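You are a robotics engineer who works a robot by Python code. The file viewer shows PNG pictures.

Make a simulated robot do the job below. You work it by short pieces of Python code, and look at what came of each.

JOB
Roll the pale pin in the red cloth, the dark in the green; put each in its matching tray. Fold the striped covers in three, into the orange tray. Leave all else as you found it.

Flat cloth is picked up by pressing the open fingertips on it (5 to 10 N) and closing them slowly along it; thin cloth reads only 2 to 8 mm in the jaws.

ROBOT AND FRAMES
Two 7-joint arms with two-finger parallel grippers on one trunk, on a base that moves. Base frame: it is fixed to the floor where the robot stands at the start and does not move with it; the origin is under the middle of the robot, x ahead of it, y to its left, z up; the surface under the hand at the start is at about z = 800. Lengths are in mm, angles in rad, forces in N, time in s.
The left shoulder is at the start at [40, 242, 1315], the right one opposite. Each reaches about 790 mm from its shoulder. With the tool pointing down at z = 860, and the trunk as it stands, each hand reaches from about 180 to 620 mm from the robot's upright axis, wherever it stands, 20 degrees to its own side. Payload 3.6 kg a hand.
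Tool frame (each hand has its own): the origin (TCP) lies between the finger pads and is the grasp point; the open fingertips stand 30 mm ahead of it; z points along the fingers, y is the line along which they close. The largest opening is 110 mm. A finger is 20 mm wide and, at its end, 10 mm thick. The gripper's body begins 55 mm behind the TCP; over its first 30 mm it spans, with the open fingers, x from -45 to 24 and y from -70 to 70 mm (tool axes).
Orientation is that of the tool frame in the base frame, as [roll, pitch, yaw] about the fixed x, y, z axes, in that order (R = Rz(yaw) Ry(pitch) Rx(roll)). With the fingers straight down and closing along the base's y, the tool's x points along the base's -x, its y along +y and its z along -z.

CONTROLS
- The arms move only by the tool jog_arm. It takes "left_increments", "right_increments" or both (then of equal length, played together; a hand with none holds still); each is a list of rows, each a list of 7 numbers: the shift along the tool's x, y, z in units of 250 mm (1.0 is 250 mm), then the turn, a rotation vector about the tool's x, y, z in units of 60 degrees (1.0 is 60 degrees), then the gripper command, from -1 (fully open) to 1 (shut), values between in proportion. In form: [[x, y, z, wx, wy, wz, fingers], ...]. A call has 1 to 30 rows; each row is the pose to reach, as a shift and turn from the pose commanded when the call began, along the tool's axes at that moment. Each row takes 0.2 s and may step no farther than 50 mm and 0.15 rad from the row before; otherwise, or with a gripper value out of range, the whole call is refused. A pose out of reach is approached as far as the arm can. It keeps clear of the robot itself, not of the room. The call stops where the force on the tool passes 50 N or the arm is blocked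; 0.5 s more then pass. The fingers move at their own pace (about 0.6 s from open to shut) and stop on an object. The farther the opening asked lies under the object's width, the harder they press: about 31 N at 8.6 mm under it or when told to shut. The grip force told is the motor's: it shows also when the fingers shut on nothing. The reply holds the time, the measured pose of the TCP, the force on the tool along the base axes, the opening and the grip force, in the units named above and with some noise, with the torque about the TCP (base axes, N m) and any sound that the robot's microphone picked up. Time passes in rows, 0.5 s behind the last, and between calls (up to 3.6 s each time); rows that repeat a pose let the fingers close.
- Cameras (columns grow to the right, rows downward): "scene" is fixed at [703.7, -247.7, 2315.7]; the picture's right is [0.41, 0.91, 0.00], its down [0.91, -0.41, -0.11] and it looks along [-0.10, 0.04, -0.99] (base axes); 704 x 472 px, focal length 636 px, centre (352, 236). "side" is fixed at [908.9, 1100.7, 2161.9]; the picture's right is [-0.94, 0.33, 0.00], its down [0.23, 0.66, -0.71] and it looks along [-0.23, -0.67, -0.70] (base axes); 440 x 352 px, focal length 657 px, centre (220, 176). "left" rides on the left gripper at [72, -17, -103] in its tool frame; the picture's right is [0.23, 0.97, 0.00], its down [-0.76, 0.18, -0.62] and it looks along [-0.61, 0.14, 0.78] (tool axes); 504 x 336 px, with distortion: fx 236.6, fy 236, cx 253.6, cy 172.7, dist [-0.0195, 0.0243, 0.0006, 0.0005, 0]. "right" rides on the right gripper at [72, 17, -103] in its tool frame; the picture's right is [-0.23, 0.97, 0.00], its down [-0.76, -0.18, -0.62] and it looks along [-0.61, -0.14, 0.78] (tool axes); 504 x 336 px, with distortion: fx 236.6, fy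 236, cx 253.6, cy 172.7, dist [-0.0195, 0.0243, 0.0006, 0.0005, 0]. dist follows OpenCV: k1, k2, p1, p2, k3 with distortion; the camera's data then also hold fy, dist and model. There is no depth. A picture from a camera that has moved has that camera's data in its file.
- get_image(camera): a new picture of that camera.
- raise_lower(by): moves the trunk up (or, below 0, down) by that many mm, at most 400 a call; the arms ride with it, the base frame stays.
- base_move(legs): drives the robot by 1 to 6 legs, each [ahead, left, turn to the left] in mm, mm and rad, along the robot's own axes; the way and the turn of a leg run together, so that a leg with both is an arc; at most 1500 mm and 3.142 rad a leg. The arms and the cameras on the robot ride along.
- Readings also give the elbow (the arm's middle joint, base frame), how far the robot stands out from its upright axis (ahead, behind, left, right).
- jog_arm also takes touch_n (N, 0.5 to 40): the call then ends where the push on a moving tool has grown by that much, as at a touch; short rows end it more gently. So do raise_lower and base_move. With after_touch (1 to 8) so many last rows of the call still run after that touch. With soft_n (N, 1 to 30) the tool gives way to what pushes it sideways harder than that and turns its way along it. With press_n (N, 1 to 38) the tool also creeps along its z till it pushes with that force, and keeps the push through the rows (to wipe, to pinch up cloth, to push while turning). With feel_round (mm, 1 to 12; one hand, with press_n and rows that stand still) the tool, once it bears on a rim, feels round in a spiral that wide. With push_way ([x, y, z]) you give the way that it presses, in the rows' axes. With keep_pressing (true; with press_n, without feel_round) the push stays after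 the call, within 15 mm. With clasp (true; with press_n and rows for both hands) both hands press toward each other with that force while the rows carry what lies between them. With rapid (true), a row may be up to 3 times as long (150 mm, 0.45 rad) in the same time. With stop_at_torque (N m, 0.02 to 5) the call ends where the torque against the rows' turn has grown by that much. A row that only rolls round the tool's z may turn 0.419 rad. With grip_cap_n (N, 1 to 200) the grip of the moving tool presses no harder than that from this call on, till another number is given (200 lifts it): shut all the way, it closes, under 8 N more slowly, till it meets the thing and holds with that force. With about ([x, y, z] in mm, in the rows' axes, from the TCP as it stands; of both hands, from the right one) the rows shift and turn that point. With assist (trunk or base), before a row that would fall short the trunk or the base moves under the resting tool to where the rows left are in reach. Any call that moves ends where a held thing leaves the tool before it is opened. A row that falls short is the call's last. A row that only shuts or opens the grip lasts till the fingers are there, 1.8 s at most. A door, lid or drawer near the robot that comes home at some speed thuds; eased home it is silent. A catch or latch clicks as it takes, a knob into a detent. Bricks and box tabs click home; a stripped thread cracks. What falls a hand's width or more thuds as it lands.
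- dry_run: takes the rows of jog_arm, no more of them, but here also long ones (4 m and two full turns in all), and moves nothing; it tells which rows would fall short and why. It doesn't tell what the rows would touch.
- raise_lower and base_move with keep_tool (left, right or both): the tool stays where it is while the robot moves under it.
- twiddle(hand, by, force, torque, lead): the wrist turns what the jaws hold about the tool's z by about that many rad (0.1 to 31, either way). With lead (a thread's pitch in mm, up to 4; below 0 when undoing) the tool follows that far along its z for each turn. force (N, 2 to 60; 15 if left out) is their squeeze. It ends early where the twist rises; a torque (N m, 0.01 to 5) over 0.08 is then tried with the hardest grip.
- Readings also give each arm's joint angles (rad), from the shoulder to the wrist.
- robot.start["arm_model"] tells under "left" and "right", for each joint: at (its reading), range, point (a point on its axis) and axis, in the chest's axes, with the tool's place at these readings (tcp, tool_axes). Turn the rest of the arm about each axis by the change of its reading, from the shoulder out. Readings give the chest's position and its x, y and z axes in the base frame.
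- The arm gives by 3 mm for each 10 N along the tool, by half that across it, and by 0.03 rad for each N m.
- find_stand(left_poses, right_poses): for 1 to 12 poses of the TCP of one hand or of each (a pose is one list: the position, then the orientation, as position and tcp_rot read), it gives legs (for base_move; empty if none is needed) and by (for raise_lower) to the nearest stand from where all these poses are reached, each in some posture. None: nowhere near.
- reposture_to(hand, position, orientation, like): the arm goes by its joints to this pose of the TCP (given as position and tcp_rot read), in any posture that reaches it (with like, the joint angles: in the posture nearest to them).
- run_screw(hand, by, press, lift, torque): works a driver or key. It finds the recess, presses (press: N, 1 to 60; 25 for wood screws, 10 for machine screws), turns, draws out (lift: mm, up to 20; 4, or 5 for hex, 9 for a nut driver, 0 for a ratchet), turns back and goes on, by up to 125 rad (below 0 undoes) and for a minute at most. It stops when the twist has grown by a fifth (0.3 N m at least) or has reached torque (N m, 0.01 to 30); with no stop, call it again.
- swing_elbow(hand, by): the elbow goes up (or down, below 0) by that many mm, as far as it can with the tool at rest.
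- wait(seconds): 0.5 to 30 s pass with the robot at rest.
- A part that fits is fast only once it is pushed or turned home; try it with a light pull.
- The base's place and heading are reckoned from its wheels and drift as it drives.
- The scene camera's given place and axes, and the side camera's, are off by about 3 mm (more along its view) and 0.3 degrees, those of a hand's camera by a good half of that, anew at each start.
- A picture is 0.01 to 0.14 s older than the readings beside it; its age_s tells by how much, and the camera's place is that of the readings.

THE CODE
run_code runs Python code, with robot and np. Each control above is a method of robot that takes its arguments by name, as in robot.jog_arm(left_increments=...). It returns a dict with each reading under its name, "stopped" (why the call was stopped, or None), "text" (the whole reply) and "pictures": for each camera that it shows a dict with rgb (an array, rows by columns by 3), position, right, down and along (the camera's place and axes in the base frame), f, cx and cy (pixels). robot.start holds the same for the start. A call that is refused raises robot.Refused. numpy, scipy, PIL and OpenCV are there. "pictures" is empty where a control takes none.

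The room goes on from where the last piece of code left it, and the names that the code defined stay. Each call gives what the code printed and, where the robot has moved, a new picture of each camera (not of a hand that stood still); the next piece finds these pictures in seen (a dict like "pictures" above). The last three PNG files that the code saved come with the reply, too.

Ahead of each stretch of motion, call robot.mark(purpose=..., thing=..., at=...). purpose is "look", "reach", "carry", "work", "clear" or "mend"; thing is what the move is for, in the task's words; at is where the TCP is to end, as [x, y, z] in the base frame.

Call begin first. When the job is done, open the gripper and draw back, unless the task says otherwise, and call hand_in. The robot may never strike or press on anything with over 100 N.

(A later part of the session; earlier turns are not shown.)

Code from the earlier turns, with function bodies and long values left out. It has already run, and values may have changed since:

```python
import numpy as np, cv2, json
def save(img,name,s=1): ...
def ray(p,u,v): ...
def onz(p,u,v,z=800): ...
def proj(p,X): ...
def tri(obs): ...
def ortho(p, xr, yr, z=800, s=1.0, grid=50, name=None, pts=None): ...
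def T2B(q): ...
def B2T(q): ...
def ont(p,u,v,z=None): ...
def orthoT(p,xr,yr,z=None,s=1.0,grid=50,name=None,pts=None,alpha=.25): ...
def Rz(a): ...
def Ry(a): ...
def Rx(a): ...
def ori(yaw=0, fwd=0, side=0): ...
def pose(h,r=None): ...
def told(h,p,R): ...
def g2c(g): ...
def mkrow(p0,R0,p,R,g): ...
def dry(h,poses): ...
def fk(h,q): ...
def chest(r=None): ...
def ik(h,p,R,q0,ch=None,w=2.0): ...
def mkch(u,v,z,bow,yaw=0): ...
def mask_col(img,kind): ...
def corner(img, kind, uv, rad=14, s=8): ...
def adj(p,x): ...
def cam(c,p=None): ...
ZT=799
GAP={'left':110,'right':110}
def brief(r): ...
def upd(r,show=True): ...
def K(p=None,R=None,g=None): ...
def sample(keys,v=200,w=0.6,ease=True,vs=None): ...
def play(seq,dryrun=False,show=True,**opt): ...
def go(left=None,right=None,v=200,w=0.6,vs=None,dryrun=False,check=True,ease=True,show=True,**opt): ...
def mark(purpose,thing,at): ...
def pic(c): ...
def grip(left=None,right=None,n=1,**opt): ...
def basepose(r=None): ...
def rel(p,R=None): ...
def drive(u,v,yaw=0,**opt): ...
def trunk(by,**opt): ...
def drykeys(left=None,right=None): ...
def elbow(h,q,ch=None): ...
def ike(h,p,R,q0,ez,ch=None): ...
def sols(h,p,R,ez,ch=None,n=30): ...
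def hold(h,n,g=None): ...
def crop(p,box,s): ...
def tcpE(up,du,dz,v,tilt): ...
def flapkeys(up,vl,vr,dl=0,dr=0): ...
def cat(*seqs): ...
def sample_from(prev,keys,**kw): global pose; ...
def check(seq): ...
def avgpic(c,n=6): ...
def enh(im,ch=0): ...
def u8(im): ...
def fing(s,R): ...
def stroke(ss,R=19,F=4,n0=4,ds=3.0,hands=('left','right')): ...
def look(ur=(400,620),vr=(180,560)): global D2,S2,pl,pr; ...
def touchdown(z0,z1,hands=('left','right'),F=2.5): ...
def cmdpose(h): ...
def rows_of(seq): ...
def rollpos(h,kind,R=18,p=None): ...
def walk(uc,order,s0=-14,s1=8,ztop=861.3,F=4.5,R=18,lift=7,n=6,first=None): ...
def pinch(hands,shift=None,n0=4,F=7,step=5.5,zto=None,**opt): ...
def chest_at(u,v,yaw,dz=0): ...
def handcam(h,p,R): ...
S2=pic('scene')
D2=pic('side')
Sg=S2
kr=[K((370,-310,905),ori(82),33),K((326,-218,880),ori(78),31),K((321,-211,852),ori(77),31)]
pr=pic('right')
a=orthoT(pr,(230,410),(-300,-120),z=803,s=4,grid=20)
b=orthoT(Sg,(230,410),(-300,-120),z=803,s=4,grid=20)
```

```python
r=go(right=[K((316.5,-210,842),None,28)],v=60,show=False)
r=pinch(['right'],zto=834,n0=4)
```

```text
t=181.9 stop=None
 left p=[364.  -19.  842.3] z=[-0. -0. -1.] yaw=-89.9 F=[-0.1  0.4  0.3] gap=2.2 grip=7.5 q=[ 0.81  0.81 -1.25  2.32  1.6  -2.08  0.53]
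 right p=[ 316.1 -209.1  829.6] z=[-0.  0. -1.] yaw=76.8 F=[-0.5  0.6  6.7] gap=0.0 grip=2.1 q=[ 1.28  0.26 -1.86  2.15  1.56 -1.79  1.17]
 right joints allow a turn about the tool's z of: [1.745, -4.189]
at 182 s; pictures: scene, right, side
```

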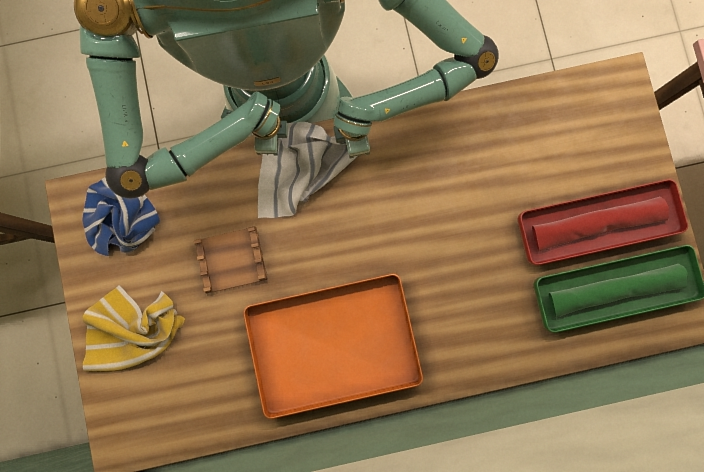

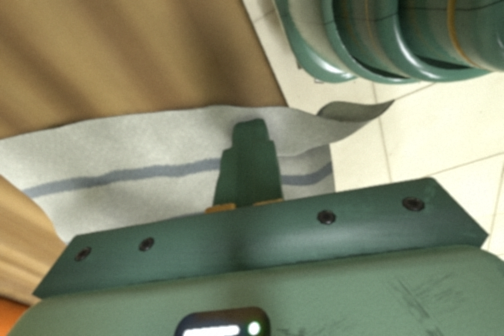

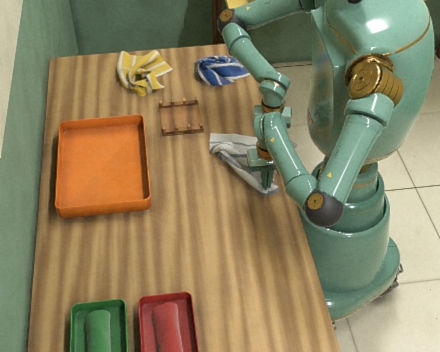

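```python
mark('mend','grey striped cover',(375,-240,830))
seq=sample({'right':[K((378,-240,829.6))]},v=60)
r=play(seq,press_n=6)
r=go(right=[K((376,-241,845),None,14),K((365,-243,862),None,36)],v=90)
pr=pic('right');S2=pic('scene');a=orthoT(pr,(260,460),(-340,-140),z=801,s=4,grid=20);b=orthoT(S2,(260,460),(-340,-140),z=801,s=4,grid=20);save(np.hstack([a,u8(b)]),'a.png')
```

```text
t=183.8 stop=None
 left p=[364.1 -19.  842.2] z=[-0. -0. -1.] yaw=-89.8 F=[0.  0.3 0.3] gap=2.2 grip=7.7 q=[ 0.81  0.81 -1.25  2.32  1.6  -2.08  0.53]
 right p=[ 377.8 -239.8  828.6] z=[ 0. -0. -1.] yaw=76.9 F=[-0.9  1.1  4.2] gap=0.0 grip=3.0 q=[ 1.31  0.39 -1.79  2.05  1.59 -1.72  0.9 ]
 right joints allow a turn about the tool's z of: [2.094, -3.84]
t=185.0 stop=None
 left p=[364.3 -19.  842.2] z=[-0. -0. -1.] yaw=-89.8 F=[0.  0.3 0.4] gap=2.2 grip=8.1 q=[ 0.81  0.81 -1.25  2.32  1.6  -2.08  0.53]
 right p=[ 365.3 -243.9  861.4] z=[ 0.  0. -1.] yaw=76.9 F=[ 0.4 -0.  -0.2] gap=35.9 grip=0.0 q=[ 1.39  0.4  -1.79  2.16  1.67 -1.76  1.  ]
 right joints allow a turn about the tool's z of: [1.92, -4.014]
at 185 s; pictures: scene, right, side, a.png
```

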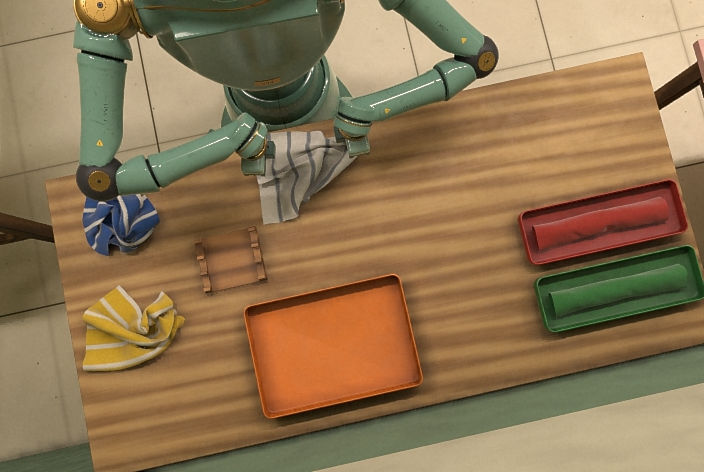

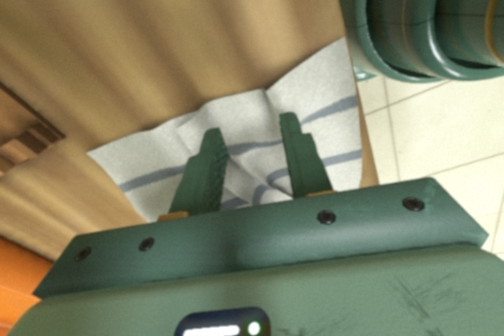

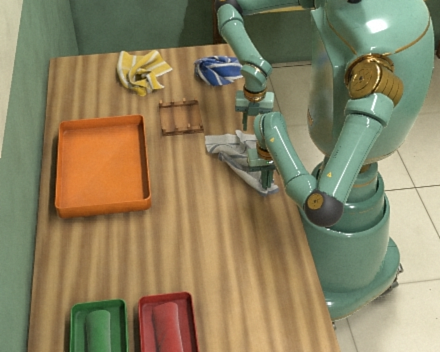

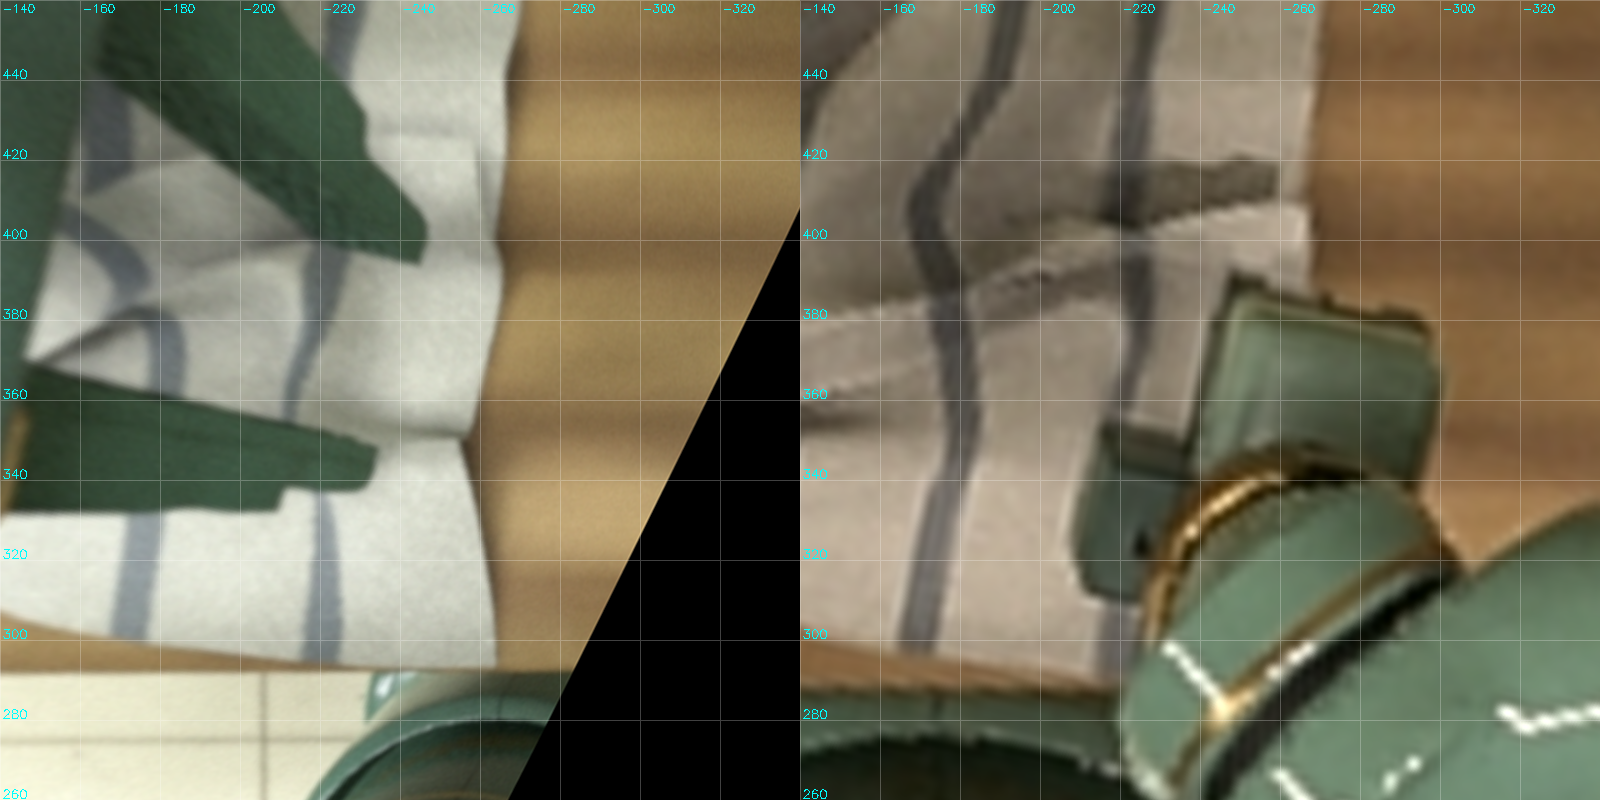

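```python
mark('reach','grey striped cover',(325,-246,829))
r=go(right=[K((335,-246,856),ori(87)),K((325,-246,842),ori(90),36)],v=90,show=False)
r=pinch(['right'],zto=833,n0=4,F=8)
```

```text
t=194.0 stop=None
 left p=[364.1 -19.  842.2] z=[-0. -0. -1.] yaw=-89.9 F=[-0.1  0.4  0.3] gap=2.2 grip=7.9 q=[ 0.81  0.81 -1.25  2.32  1.6  -2.08  0.53]
 right p=[ 324.7 -245.6  829.1] z=[ 0.  0. -1.] yaw=90.0 F=[0.5 1.2 7.7] gap=2.2 grip=12.8 q=[ 1.3   0.38 -1.87  2.21  1.53 -1.76  0.87]
 right joints allow a turn about the tool's z of: [2.094, -3.84]
at 194 s; pictures: scene, right, side
```

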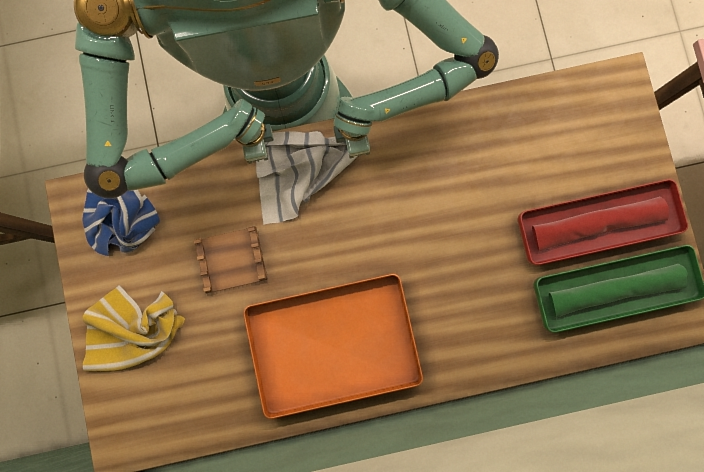

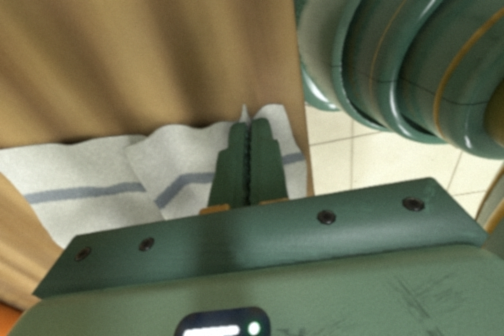

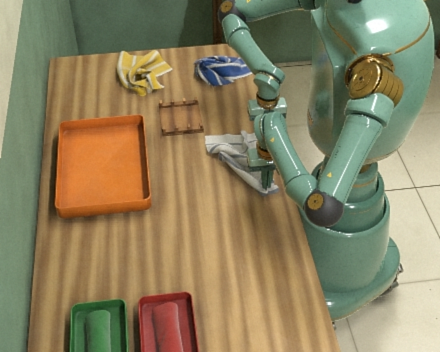

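```python
mark('work','grey striped cover',(620,-10,1060))
r=go(left=[K((368,-17,860)),K((420,-12,970),ori(-90,10)),K((520,-8,1065),ori(-90,22)),K((620,-8,1062),ori(-90,28))],right=[K((332,-246,852)),K((415,-251,970),ori(90,10)),K((520,-251,1065),ori(90,22)),K((620,-251,1062),ori(90,28))],v=170)
S2=pic('scene');D2=pic('side');pl=pic('left');pr=pic('right')
save(np.hstack([crop(S2,(220,130,440,330),4),crop(D2,(110,30,310,230),4)]),'a.png')
```

```text
t=197.3 stop=None
 left p=[ 621.1   -8.3 1062.1] z=[ 0.47  0.   -0.88] yaw=-89.8 F=[0.4 0.2 1.3] gap=2.2 grip=8.0 q=[ 1.29  0.6  -0.9   1.86  1.7  -2.26  0.19]
 right p=[ 621.1 -250.1 1061.2] z=[ 0.47  0.   -0.88] yaw=90.3 F=[-0.1  1.7  0. ] gap=2.2 grip=12.7 q=[ 1.72  0.36 -1.48  1.67  1.71 -1.85  0.28]
 left joints allow a turn about the tool's z of: [3.316, -2.793] | right joints allow a turn about the tool's z of: [2.793, -3.316]
at 198 s; pictures: scene, right, left, side, a.png
```

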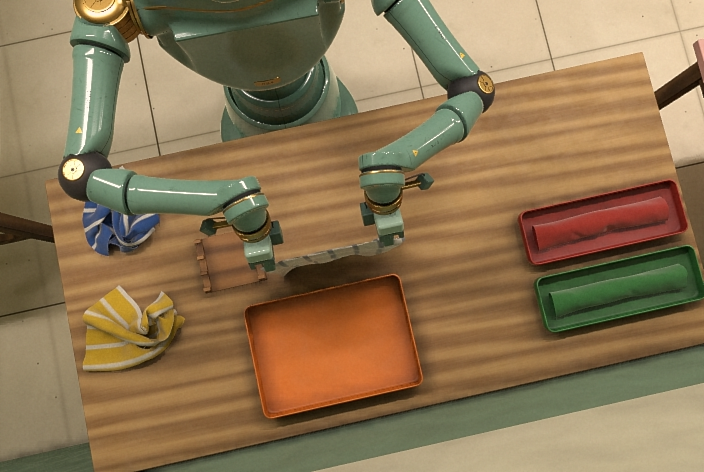

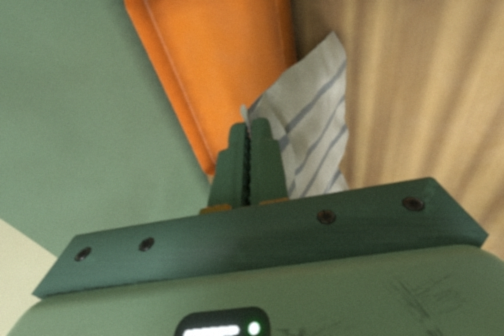

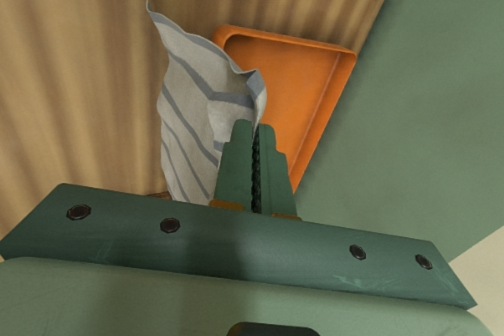

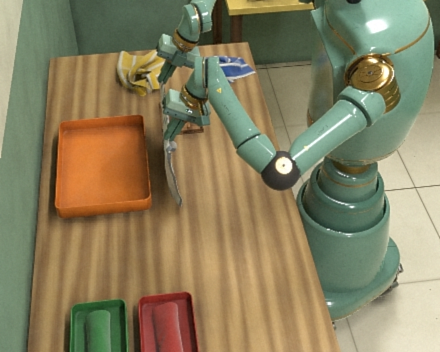

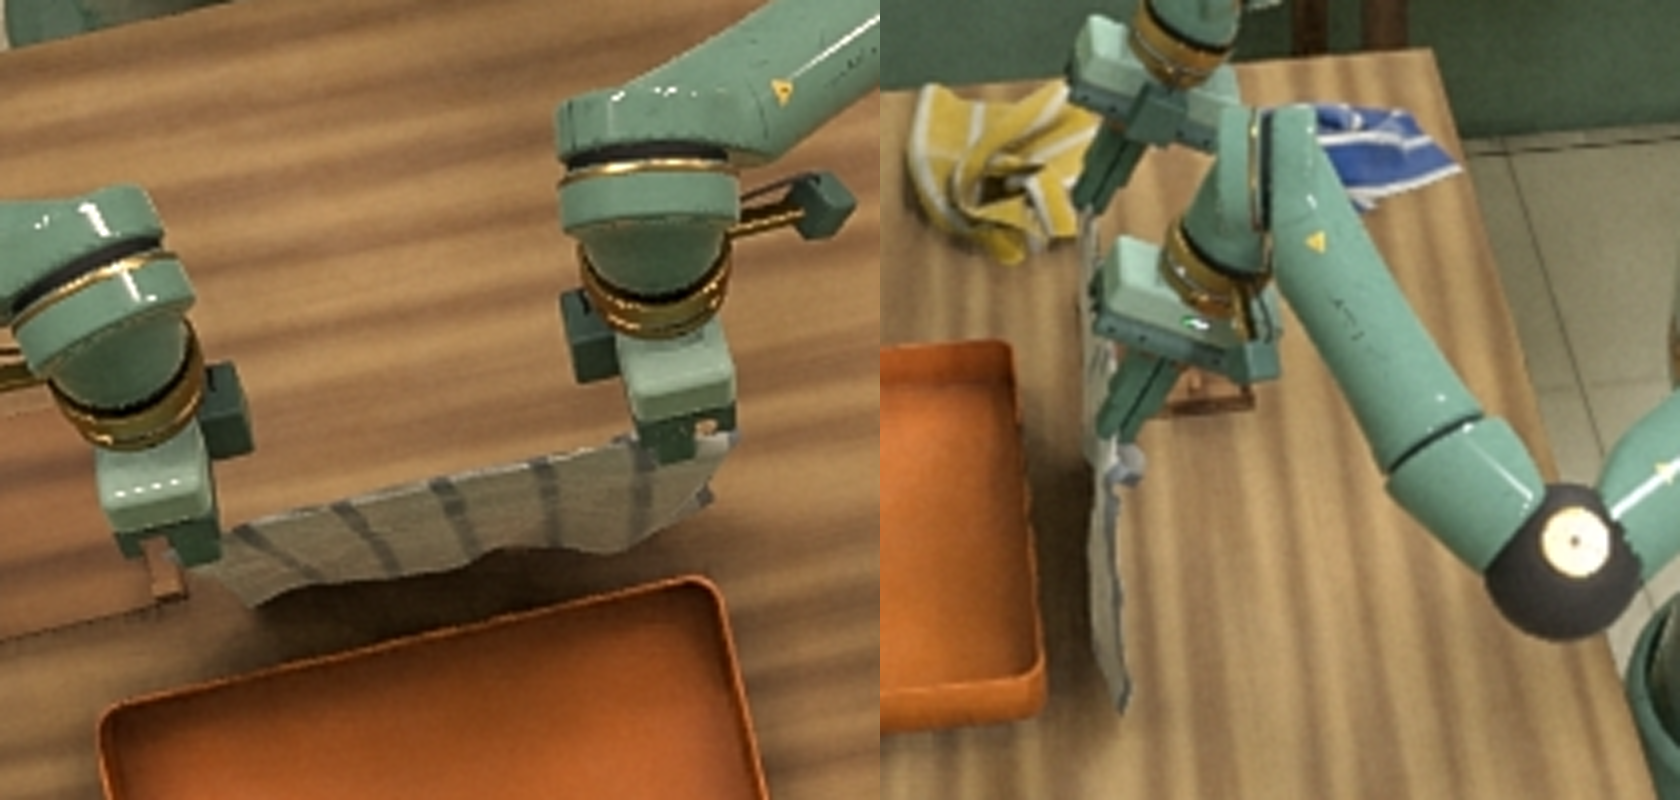

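```python
S2=pic('scene');D2=pic('side');pl=pic('left');pr=pic('right')
save(np.hstack([crop(S2,(250,200,430,300),5),crop(D2,(140,120,240,220),5),crop(pr,(260,0,360,100),5)]),'a.png')
```

```text
at 201 s; pictures: a.png
```

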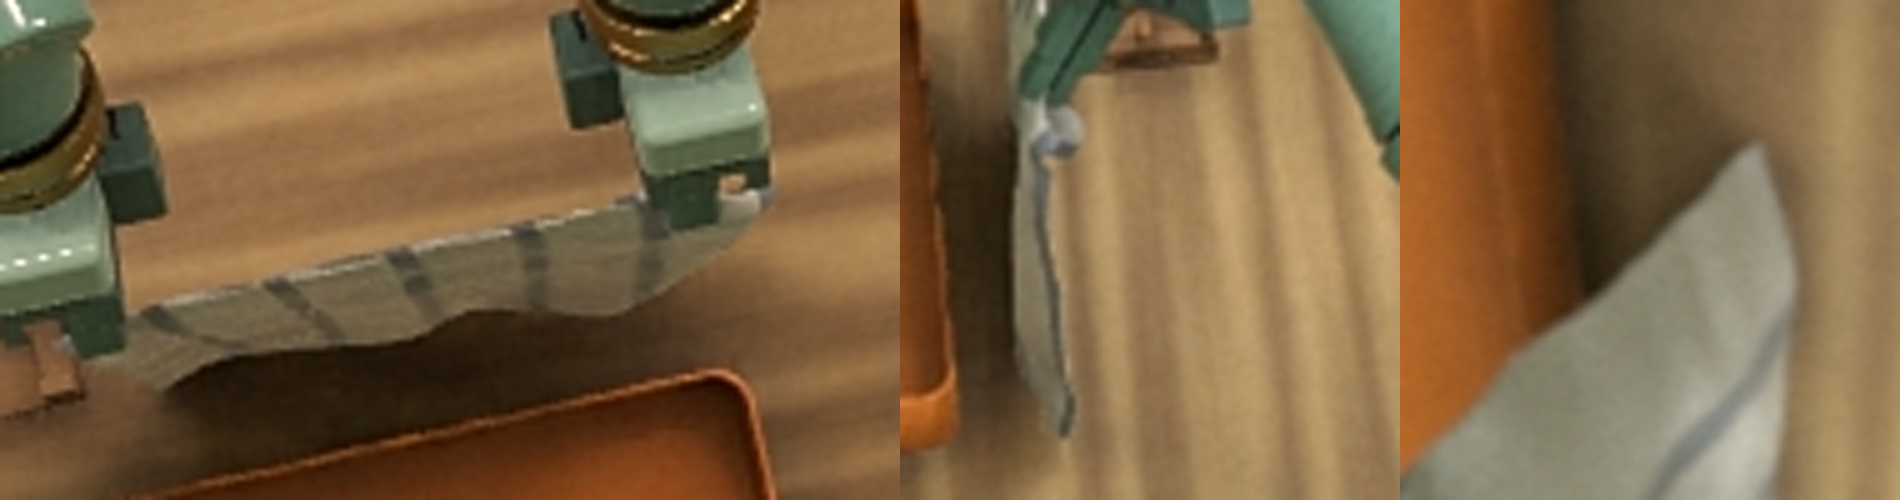

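```python
X,e=tri([(S2,281.6,279),(pr,331.4,28.2)]);X=B2T(X);print(X,e)
d=B2T(ray(D2,173,208));o=B2T(D2['position']);print(o+d*(12-o[1])/d[1])
def tip(u,v,z,yaw,t):
    R=ori(yaw,t);return K(np.array([u,v,z])-30*R[:,2],R)
Lh=1035.6-X[2];print('hang',Lh)
def laypath(u0,Lh,t0,vl,vr,yl=-90,yr=90,extra=25):
    pts=[(u0,ZT+Lh+8,t0),(u0-22,ZT+Lh-14,t0-2),(u0-.5*Lh-8,ZT+.5*Lh,t0*.55),(u0-Lh+18-extra*.6,ZT+42,4),(u0-Lh+10-extra,ZT+20,0),(u0-Lh+8-extra,ZT+7,0)]
    return [tip(u,vl,z,yl,t) for u,z,t in pts],[tip(u,vr,z,yr,t) for u,z,t in pts]
if 170<Lh<230:
    kl,kr=laypath(630,Lh,28,-8,-250)
    mark('work','grey striped cover',kl[-1][0])
    r=go(left=kl,right=kr,v=110)
    S2=pic('scene');orthoT(S2,(300,700),(-340,60),s=2.6,grid=20,name='a.png');
```

```text
[ 644.09 -258.83  795.25] [array([-0.,  0.]), array([0.1, 0.1])]
[632.3   12.   795.87]
hang 240.34705047369027
at 201 s; pictures: none, as the robot has not moved
```

```python
kl,kr=laypath(640,238,28,-8,-250,extra=20)
kl=kl[1:];kr=kr[1:]
kl[0]=tip(612,-8,1024,-90,26);kr[0]=tip(612,-250,1024,90,26)
mark('work','grey striped cover',kl[-1][0])
r=go(left=kl,right=kr,v=110)
S2=pic('scene');orthoT(S2,(300,700),(-340,60),s=2.6,grid=20,name='a.png');
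```

```text
t=204.5 stop=None
 left p=[389.3  -7.1 835.3] z=[ 0.  0. -1.] yaw=-90.4 F=[ 0.3 -0.5  0.6] gap=2.2 grip=7.7 q=[ 0.76  0.81 -1.14  2.24  1.59 -2.08  0.4 ]
 right p=[ 389.4 -249.1  835.7] z=[-0.    0.01 -1.  ] yaw=89.8 F=[-0.1  1.4  0.1] gap=2.2 grip=12.6 q=[ 1.32  0.43 -1.76  2.06  1.62 -1.73  0.63]
 left joints allow a turn about the tool's z of: [3.316, -2.618] | right joints allow a turn about the tool's z of: [2.269, -3.665]
at 205 s; pictures: scene, right, left, side, a.png
```

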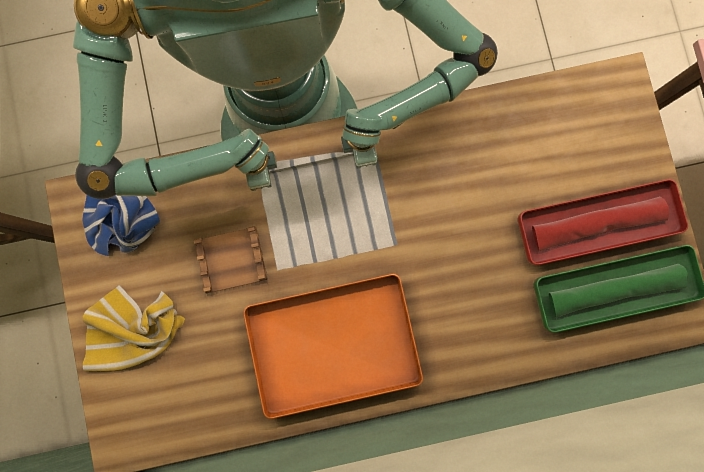

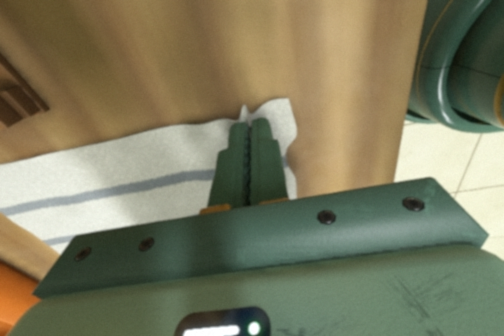

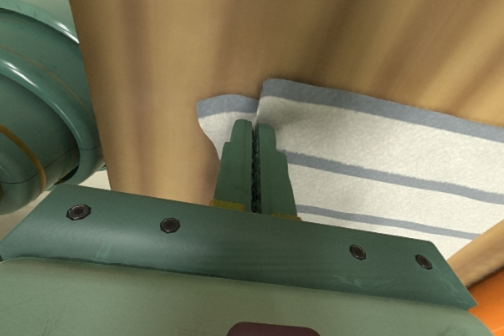

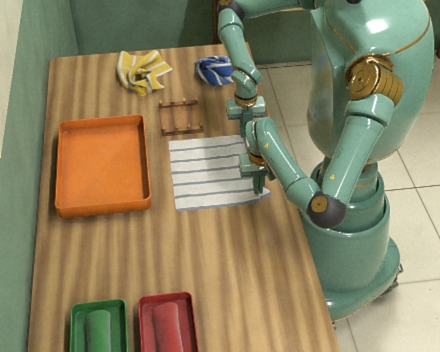

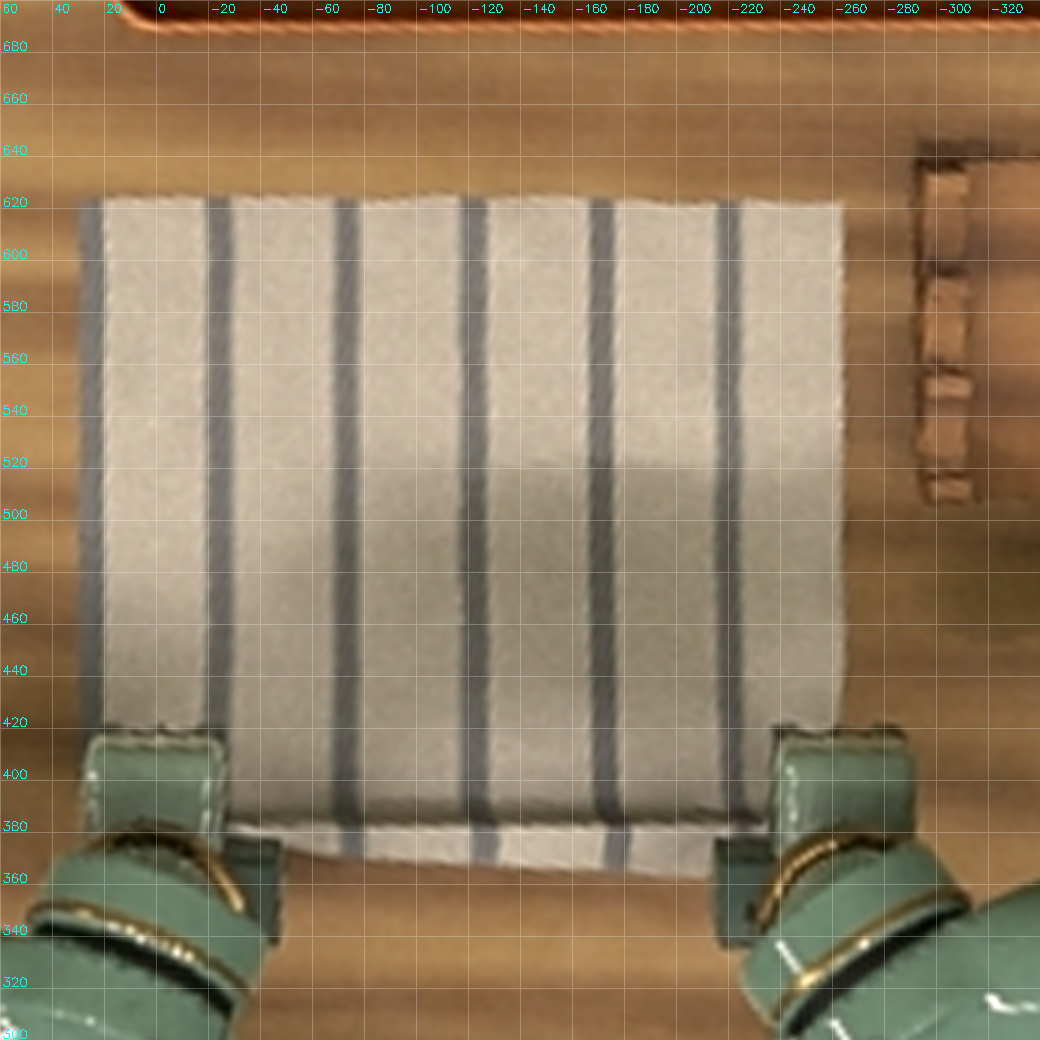

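```python
def release(hands,g=(16,30,38),d=(0,0,0)):
    s={}
    for h in hands:
        p,R=pose(h);s[h]=[(p+np.array(d)*(i+1)/len(g),R,x) for i,x in enumerate(g)]
    return s
s1=release(['left','right'],d=(-6,0,0))
s2=sample_from(s1,{'left':[K((386,-5,858)),K((410,5,862),ori(-90)),K((428,12,852),ori(-90),38)],'right':[K((386,-249,858)),K((410,-247,862),ori(90)),K((428,-246,852),ori(90),38)]},v=100)
seq=cat(s1,s2);check(seq);mark('reach','grey striped cover',(428,12,829));r=play(seq)
def look3(ur=(300,700),vr=(-340,60)):
    global S2,pl,pr,D2
    S2=pic('scene');pl=pic('left');pr=pic('right');D2=pic('side')
    orthoT(S2,ur,vr,s=2.6,grid=20,name='a.png')
    a=pose('left')[0];b=pose('right')[0]
    A=orthoT(pl,(a[0]-130,a[0]+130),(a[1]-90,a[1]+90),z=800,s=3,grid=20);B=orthoT(pr,(b[0]-130,b[0]+130),(b[1]-90,b[1]+90),z=800,s=3,grid=20)
    hh=min(len(A),len(B));save(np.hstack([A[:hh],B[:hh]]),'b.png')
look3()
```

```text
t=206.7 stop=None
 left p=[428.3  12.2 851.7] z=[-0. -0. -1.] yaw=-89.8 F=[-0.2  0.3  0.1] gap=38.5 grip=0.0 q=[ 0.81  0.83 -1.07  2.15  1.69 -2.09  0.3 ]
 right p=[ 427.6 -246.4  852.4] z=[-0.   -0.01 -1.  ] yaw=90.3 F=[-0.1 -0.1 -0.3] gap=38.5 grip=0.0 q=[ 1.36  0.41 -1.7   1.96  1.71 -1.76  0.53]
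 left joints allow a turn about the tool's z of: [3.316, -2.618] | right joints allow a turn about the tool's z of: [2.443, -3.491]
at 207 s; pictures: scene, right, left, side, a.png, b.png
```

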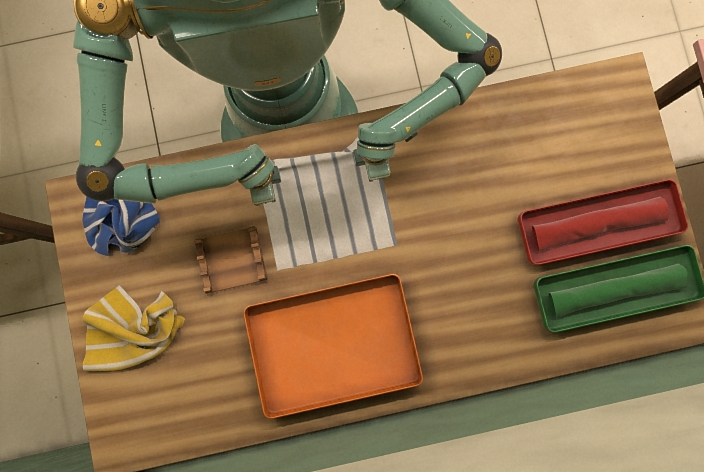

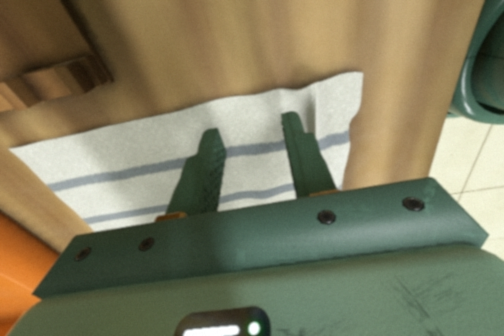

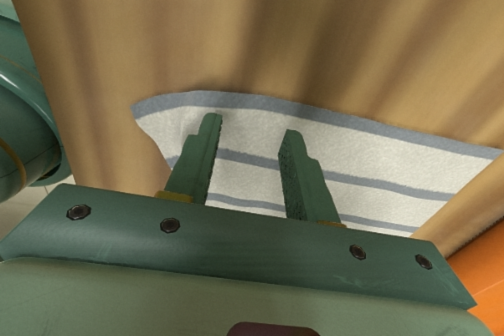

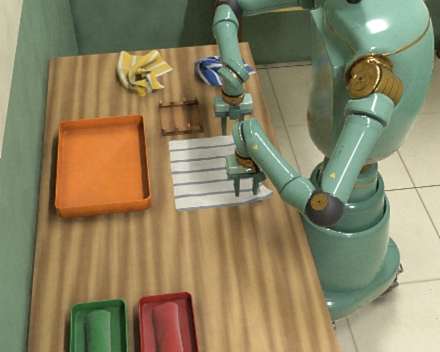

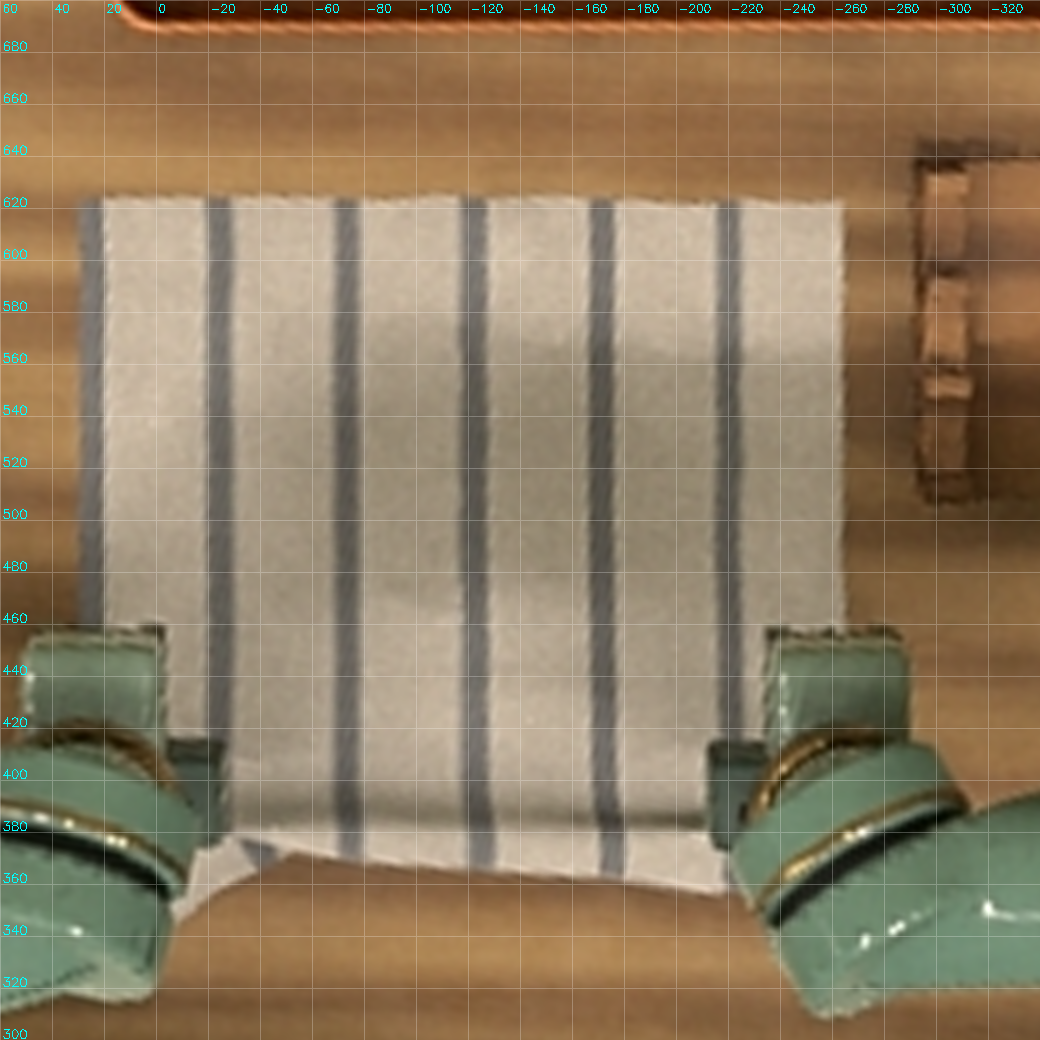

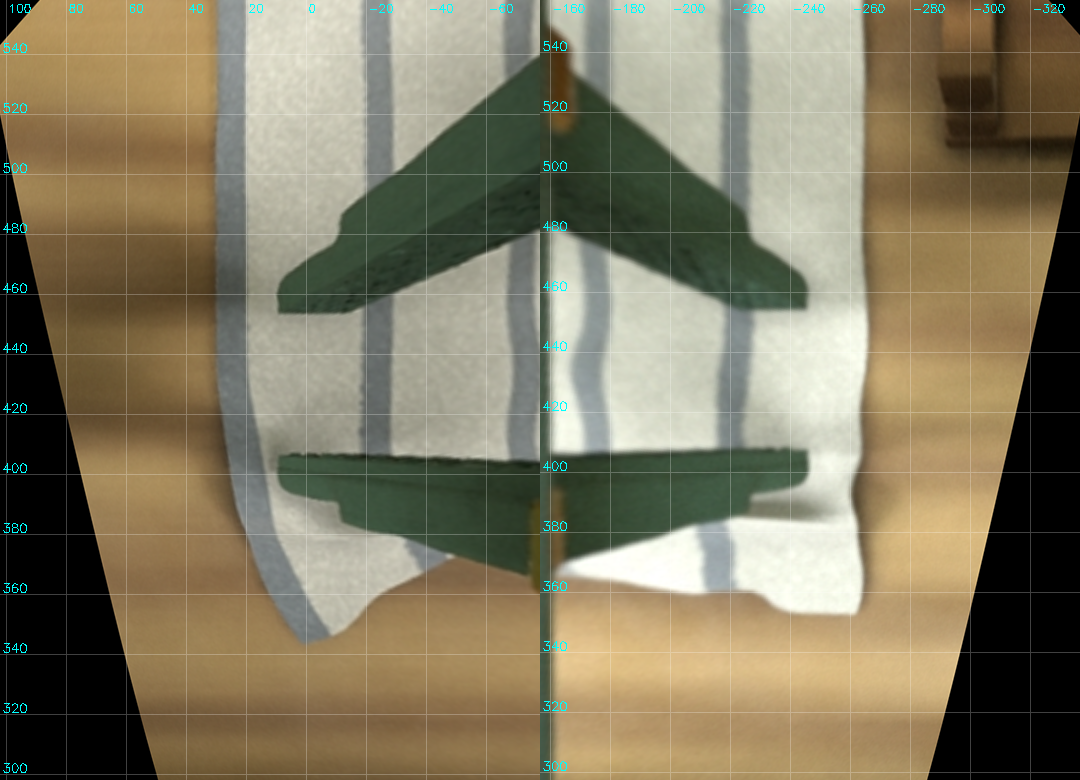

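```python
def pinch(hands,shift=None,n0=4,F=7,step=5.5,zto=None,pre=None,**opt):
    seq={};g0=max(GAP[h] for h in hands);n=max(2,int(round((g0-9)/step)))
    for h in hands:
        p,R=pose(h);d=np.zeros(3) if shift is None else np.asarray(shift[h],float);L=[]
        if zto is not None:
            tg=np.array([*(pre[h] if pre else p[:2]),zto])
            m=max(2,int(np.ceil(max(pose(k)[0][2]-zto for k in hands)/7)))
            L=[(p+(tg-p)*np.array([min(1,1.5*a)]*2+[a]),R,GAP[h]) for a in np.linspace(0,1,m+1)[1:]];p=L[-1][0]
        L+=[(p,R,GAP[h])]*n0
        for g in list(np.linspace(GAP[h],9,n+1)[1:])+[0]:
            L.append((p+d*min(1,(GAP[h]-g)/(GAP[h]-4)),R,g))
        L.append(L[-1]);seq[h]=L
    return play(seq,press_n=F,**opt)
r=pinch(['left','right'],zto=833,n0=3,F=8,pre={'left':(426,13),'right':(426,-247)})
look3()
```

```text
t=214.4 stop=None
 left p=[426.3  13.  827.6] z=[ 0.  0. -1.] yaw=-89.6 F=[ 1.4 -0.5  6.5] gap=2.2 grip=10.2 q=[ 0.75  0.82 -1.07  2.12  1.59 -2.02  0.24]
 right p=[ 426.1 -246.3  827.8] z=[ 0. -0. -1.] yaw=90.2 F=[-0.1  1.8  8.4] gap=2.2 grip=16.3 q=[ 1.3   0.4  -1.71  1.92  1.63 -1.72  0.5 ]
 left joints allow a turn about the tool's z of: [3.142, -2.793] | right joints allow a turn about the tool's z of: [2.443, -3.491]
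at 214 s; pictures: scene, right, left, side, a.png, b.png
```

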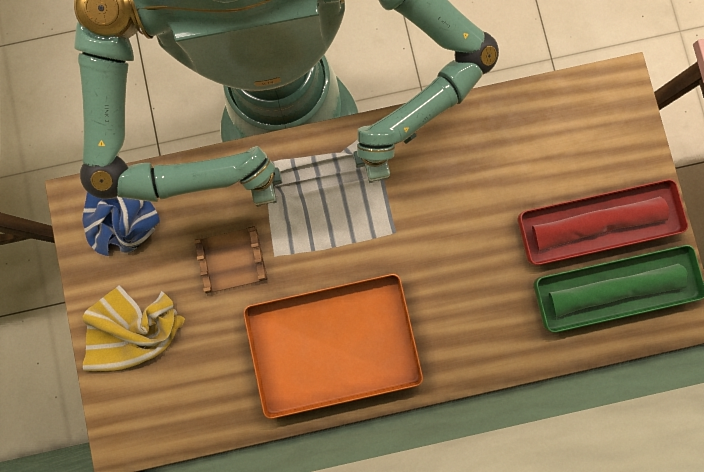

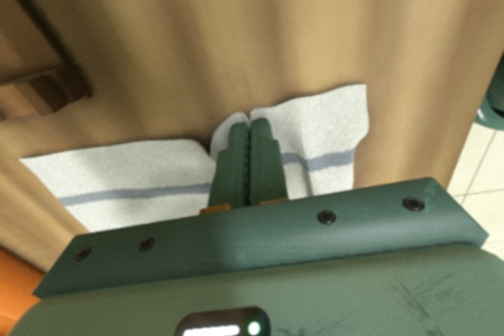

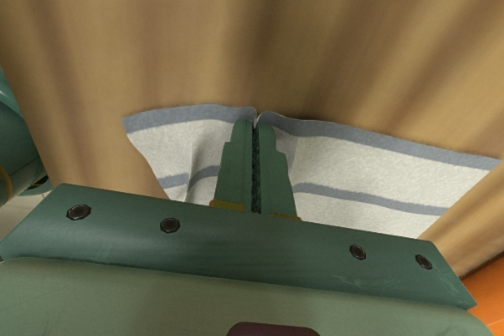

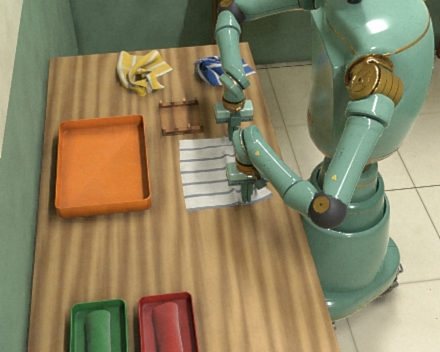

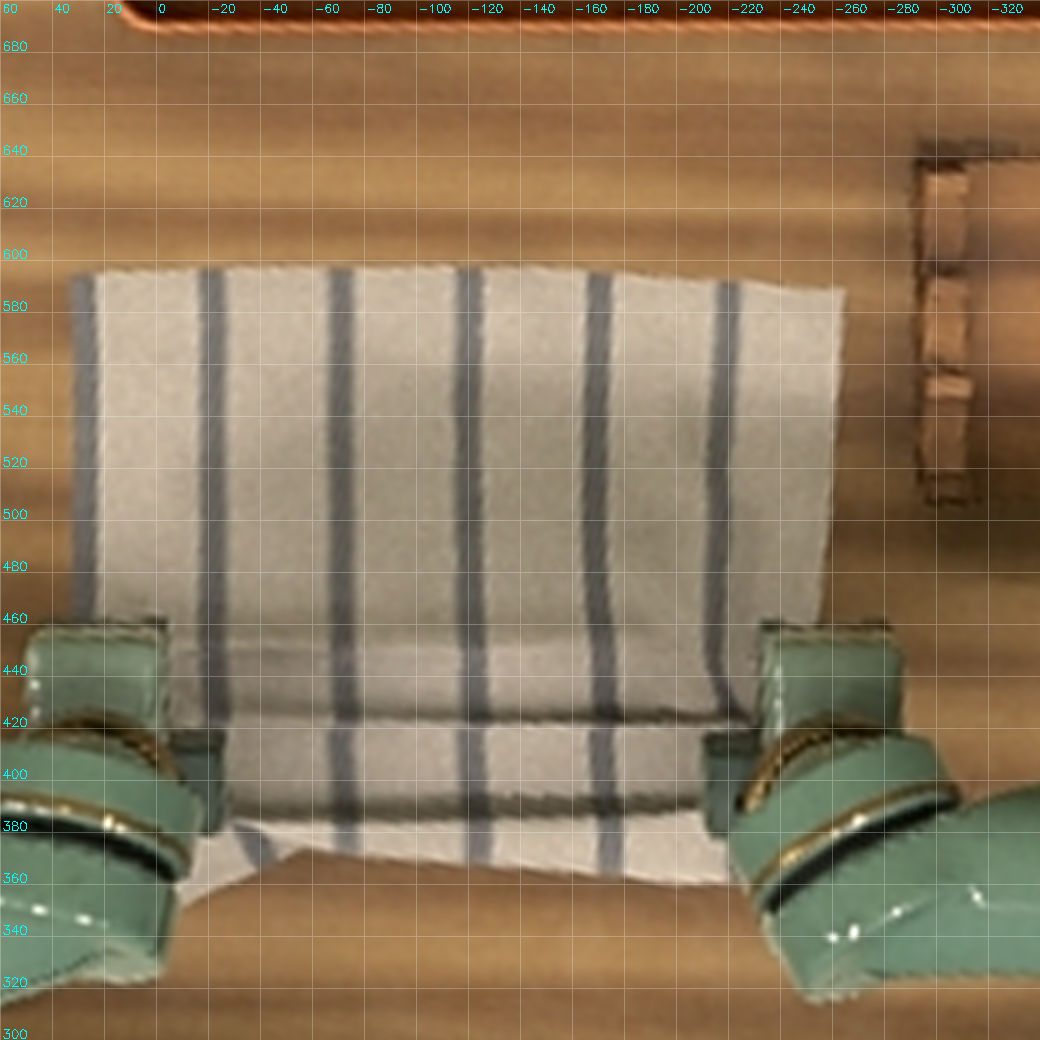

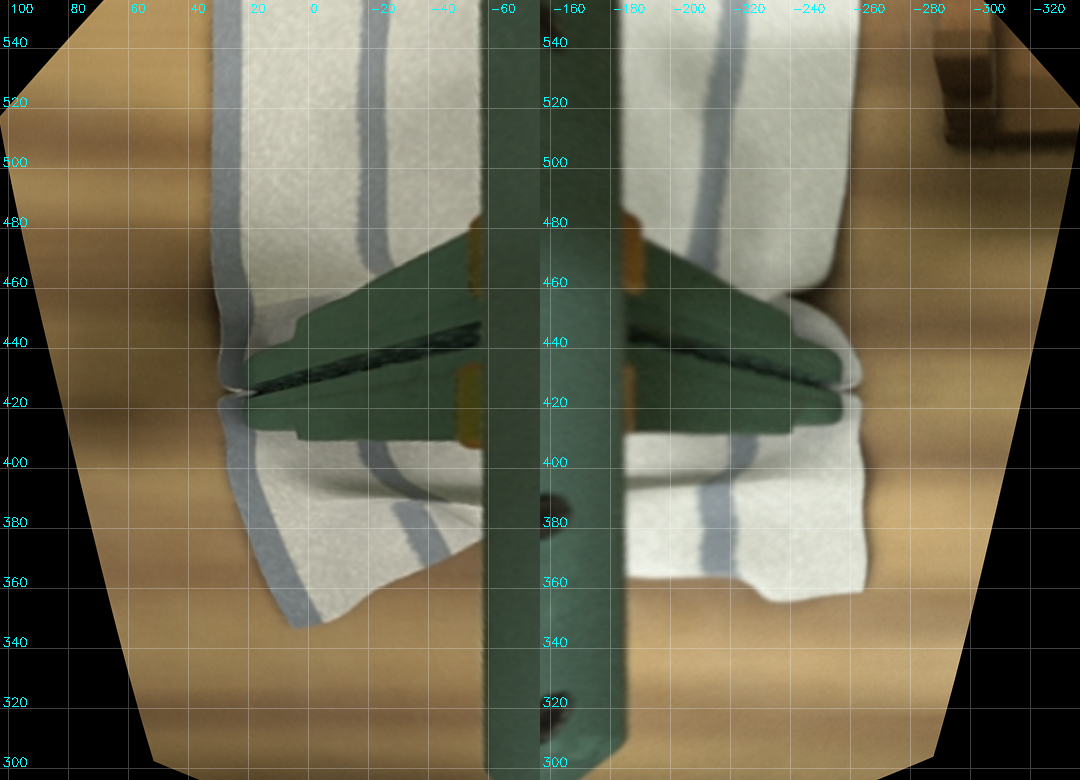

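```python
def both(pts,vl,vr,vl0=None,vr0=None):
    kl=[];kr=[]
    for q in pts:
        u,z,t=q[:3];f=q[3] if len(q)>3 else 1
        a=vl if vl0 is None else vl0+(vl-vl0)*f;b=vr if vr0 is None else vr0+(vr-vr0)*f
        kl.append(tip(u,a,z,-90,t));kr.append(tip(u,b,z,90,t))
    return kl,kr
kl,kr=both([(432,830,2,0),(490,950,12,.1),(570,1030,22,.5),(670,1045,31,.9),(722,1030,35,1),(728,1005,35,1)],-38,-298,13,-246.5)
mark('carry','grey striped cover',(745,-38,845))
r=go(left=kl,right=kr,vs=[120,170,170,140,90,60])
def look4(box=(230,200,440,400)):
    global S2,pl,pr,D2
    S2=pic('scene');pl=pic('left');pr=pic('right');D2=pic('side')
    save(np.hstack([crop(S2,box,4.5),crop(D2,(40,50,220,250),4.5)]),'a.png')
    save(np.hstack([crop(pl,(60,0,400,230),2.7),crop(pr,(104,0,444,230),2.7)]),'b.png')
look4()
```

```text
t=218.7 stop=None
 left p=[ 711.7  -39.3 1027.5] z=[ 0.57 -0.   -0.82] yaw=-90.2 F=[ 0.3 -0.   1.8] gap=2.2 grip=9.9 q=[ 1.25  0.4  -0.89  1.49  1.23 -1.89 -0.19]
 right p=[ 711.9 -298.3 1028.4] z=[ 0.57 -0.   -0.82] yaw=90.0 F=[-0.   1.  -0.2] gap=2.6 grip=16.2 q=[ 1.58  0.37 -1.39  1.4   1.4  -1.6  -0.08]
 left joints allow a turn about the tool's z of: [2.793, -4.014] | right joints allow a turn about the tool's z of: [3.142, -2.967]
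at 219 s; pictures: scene, right, left, side, a.png, b.png
```

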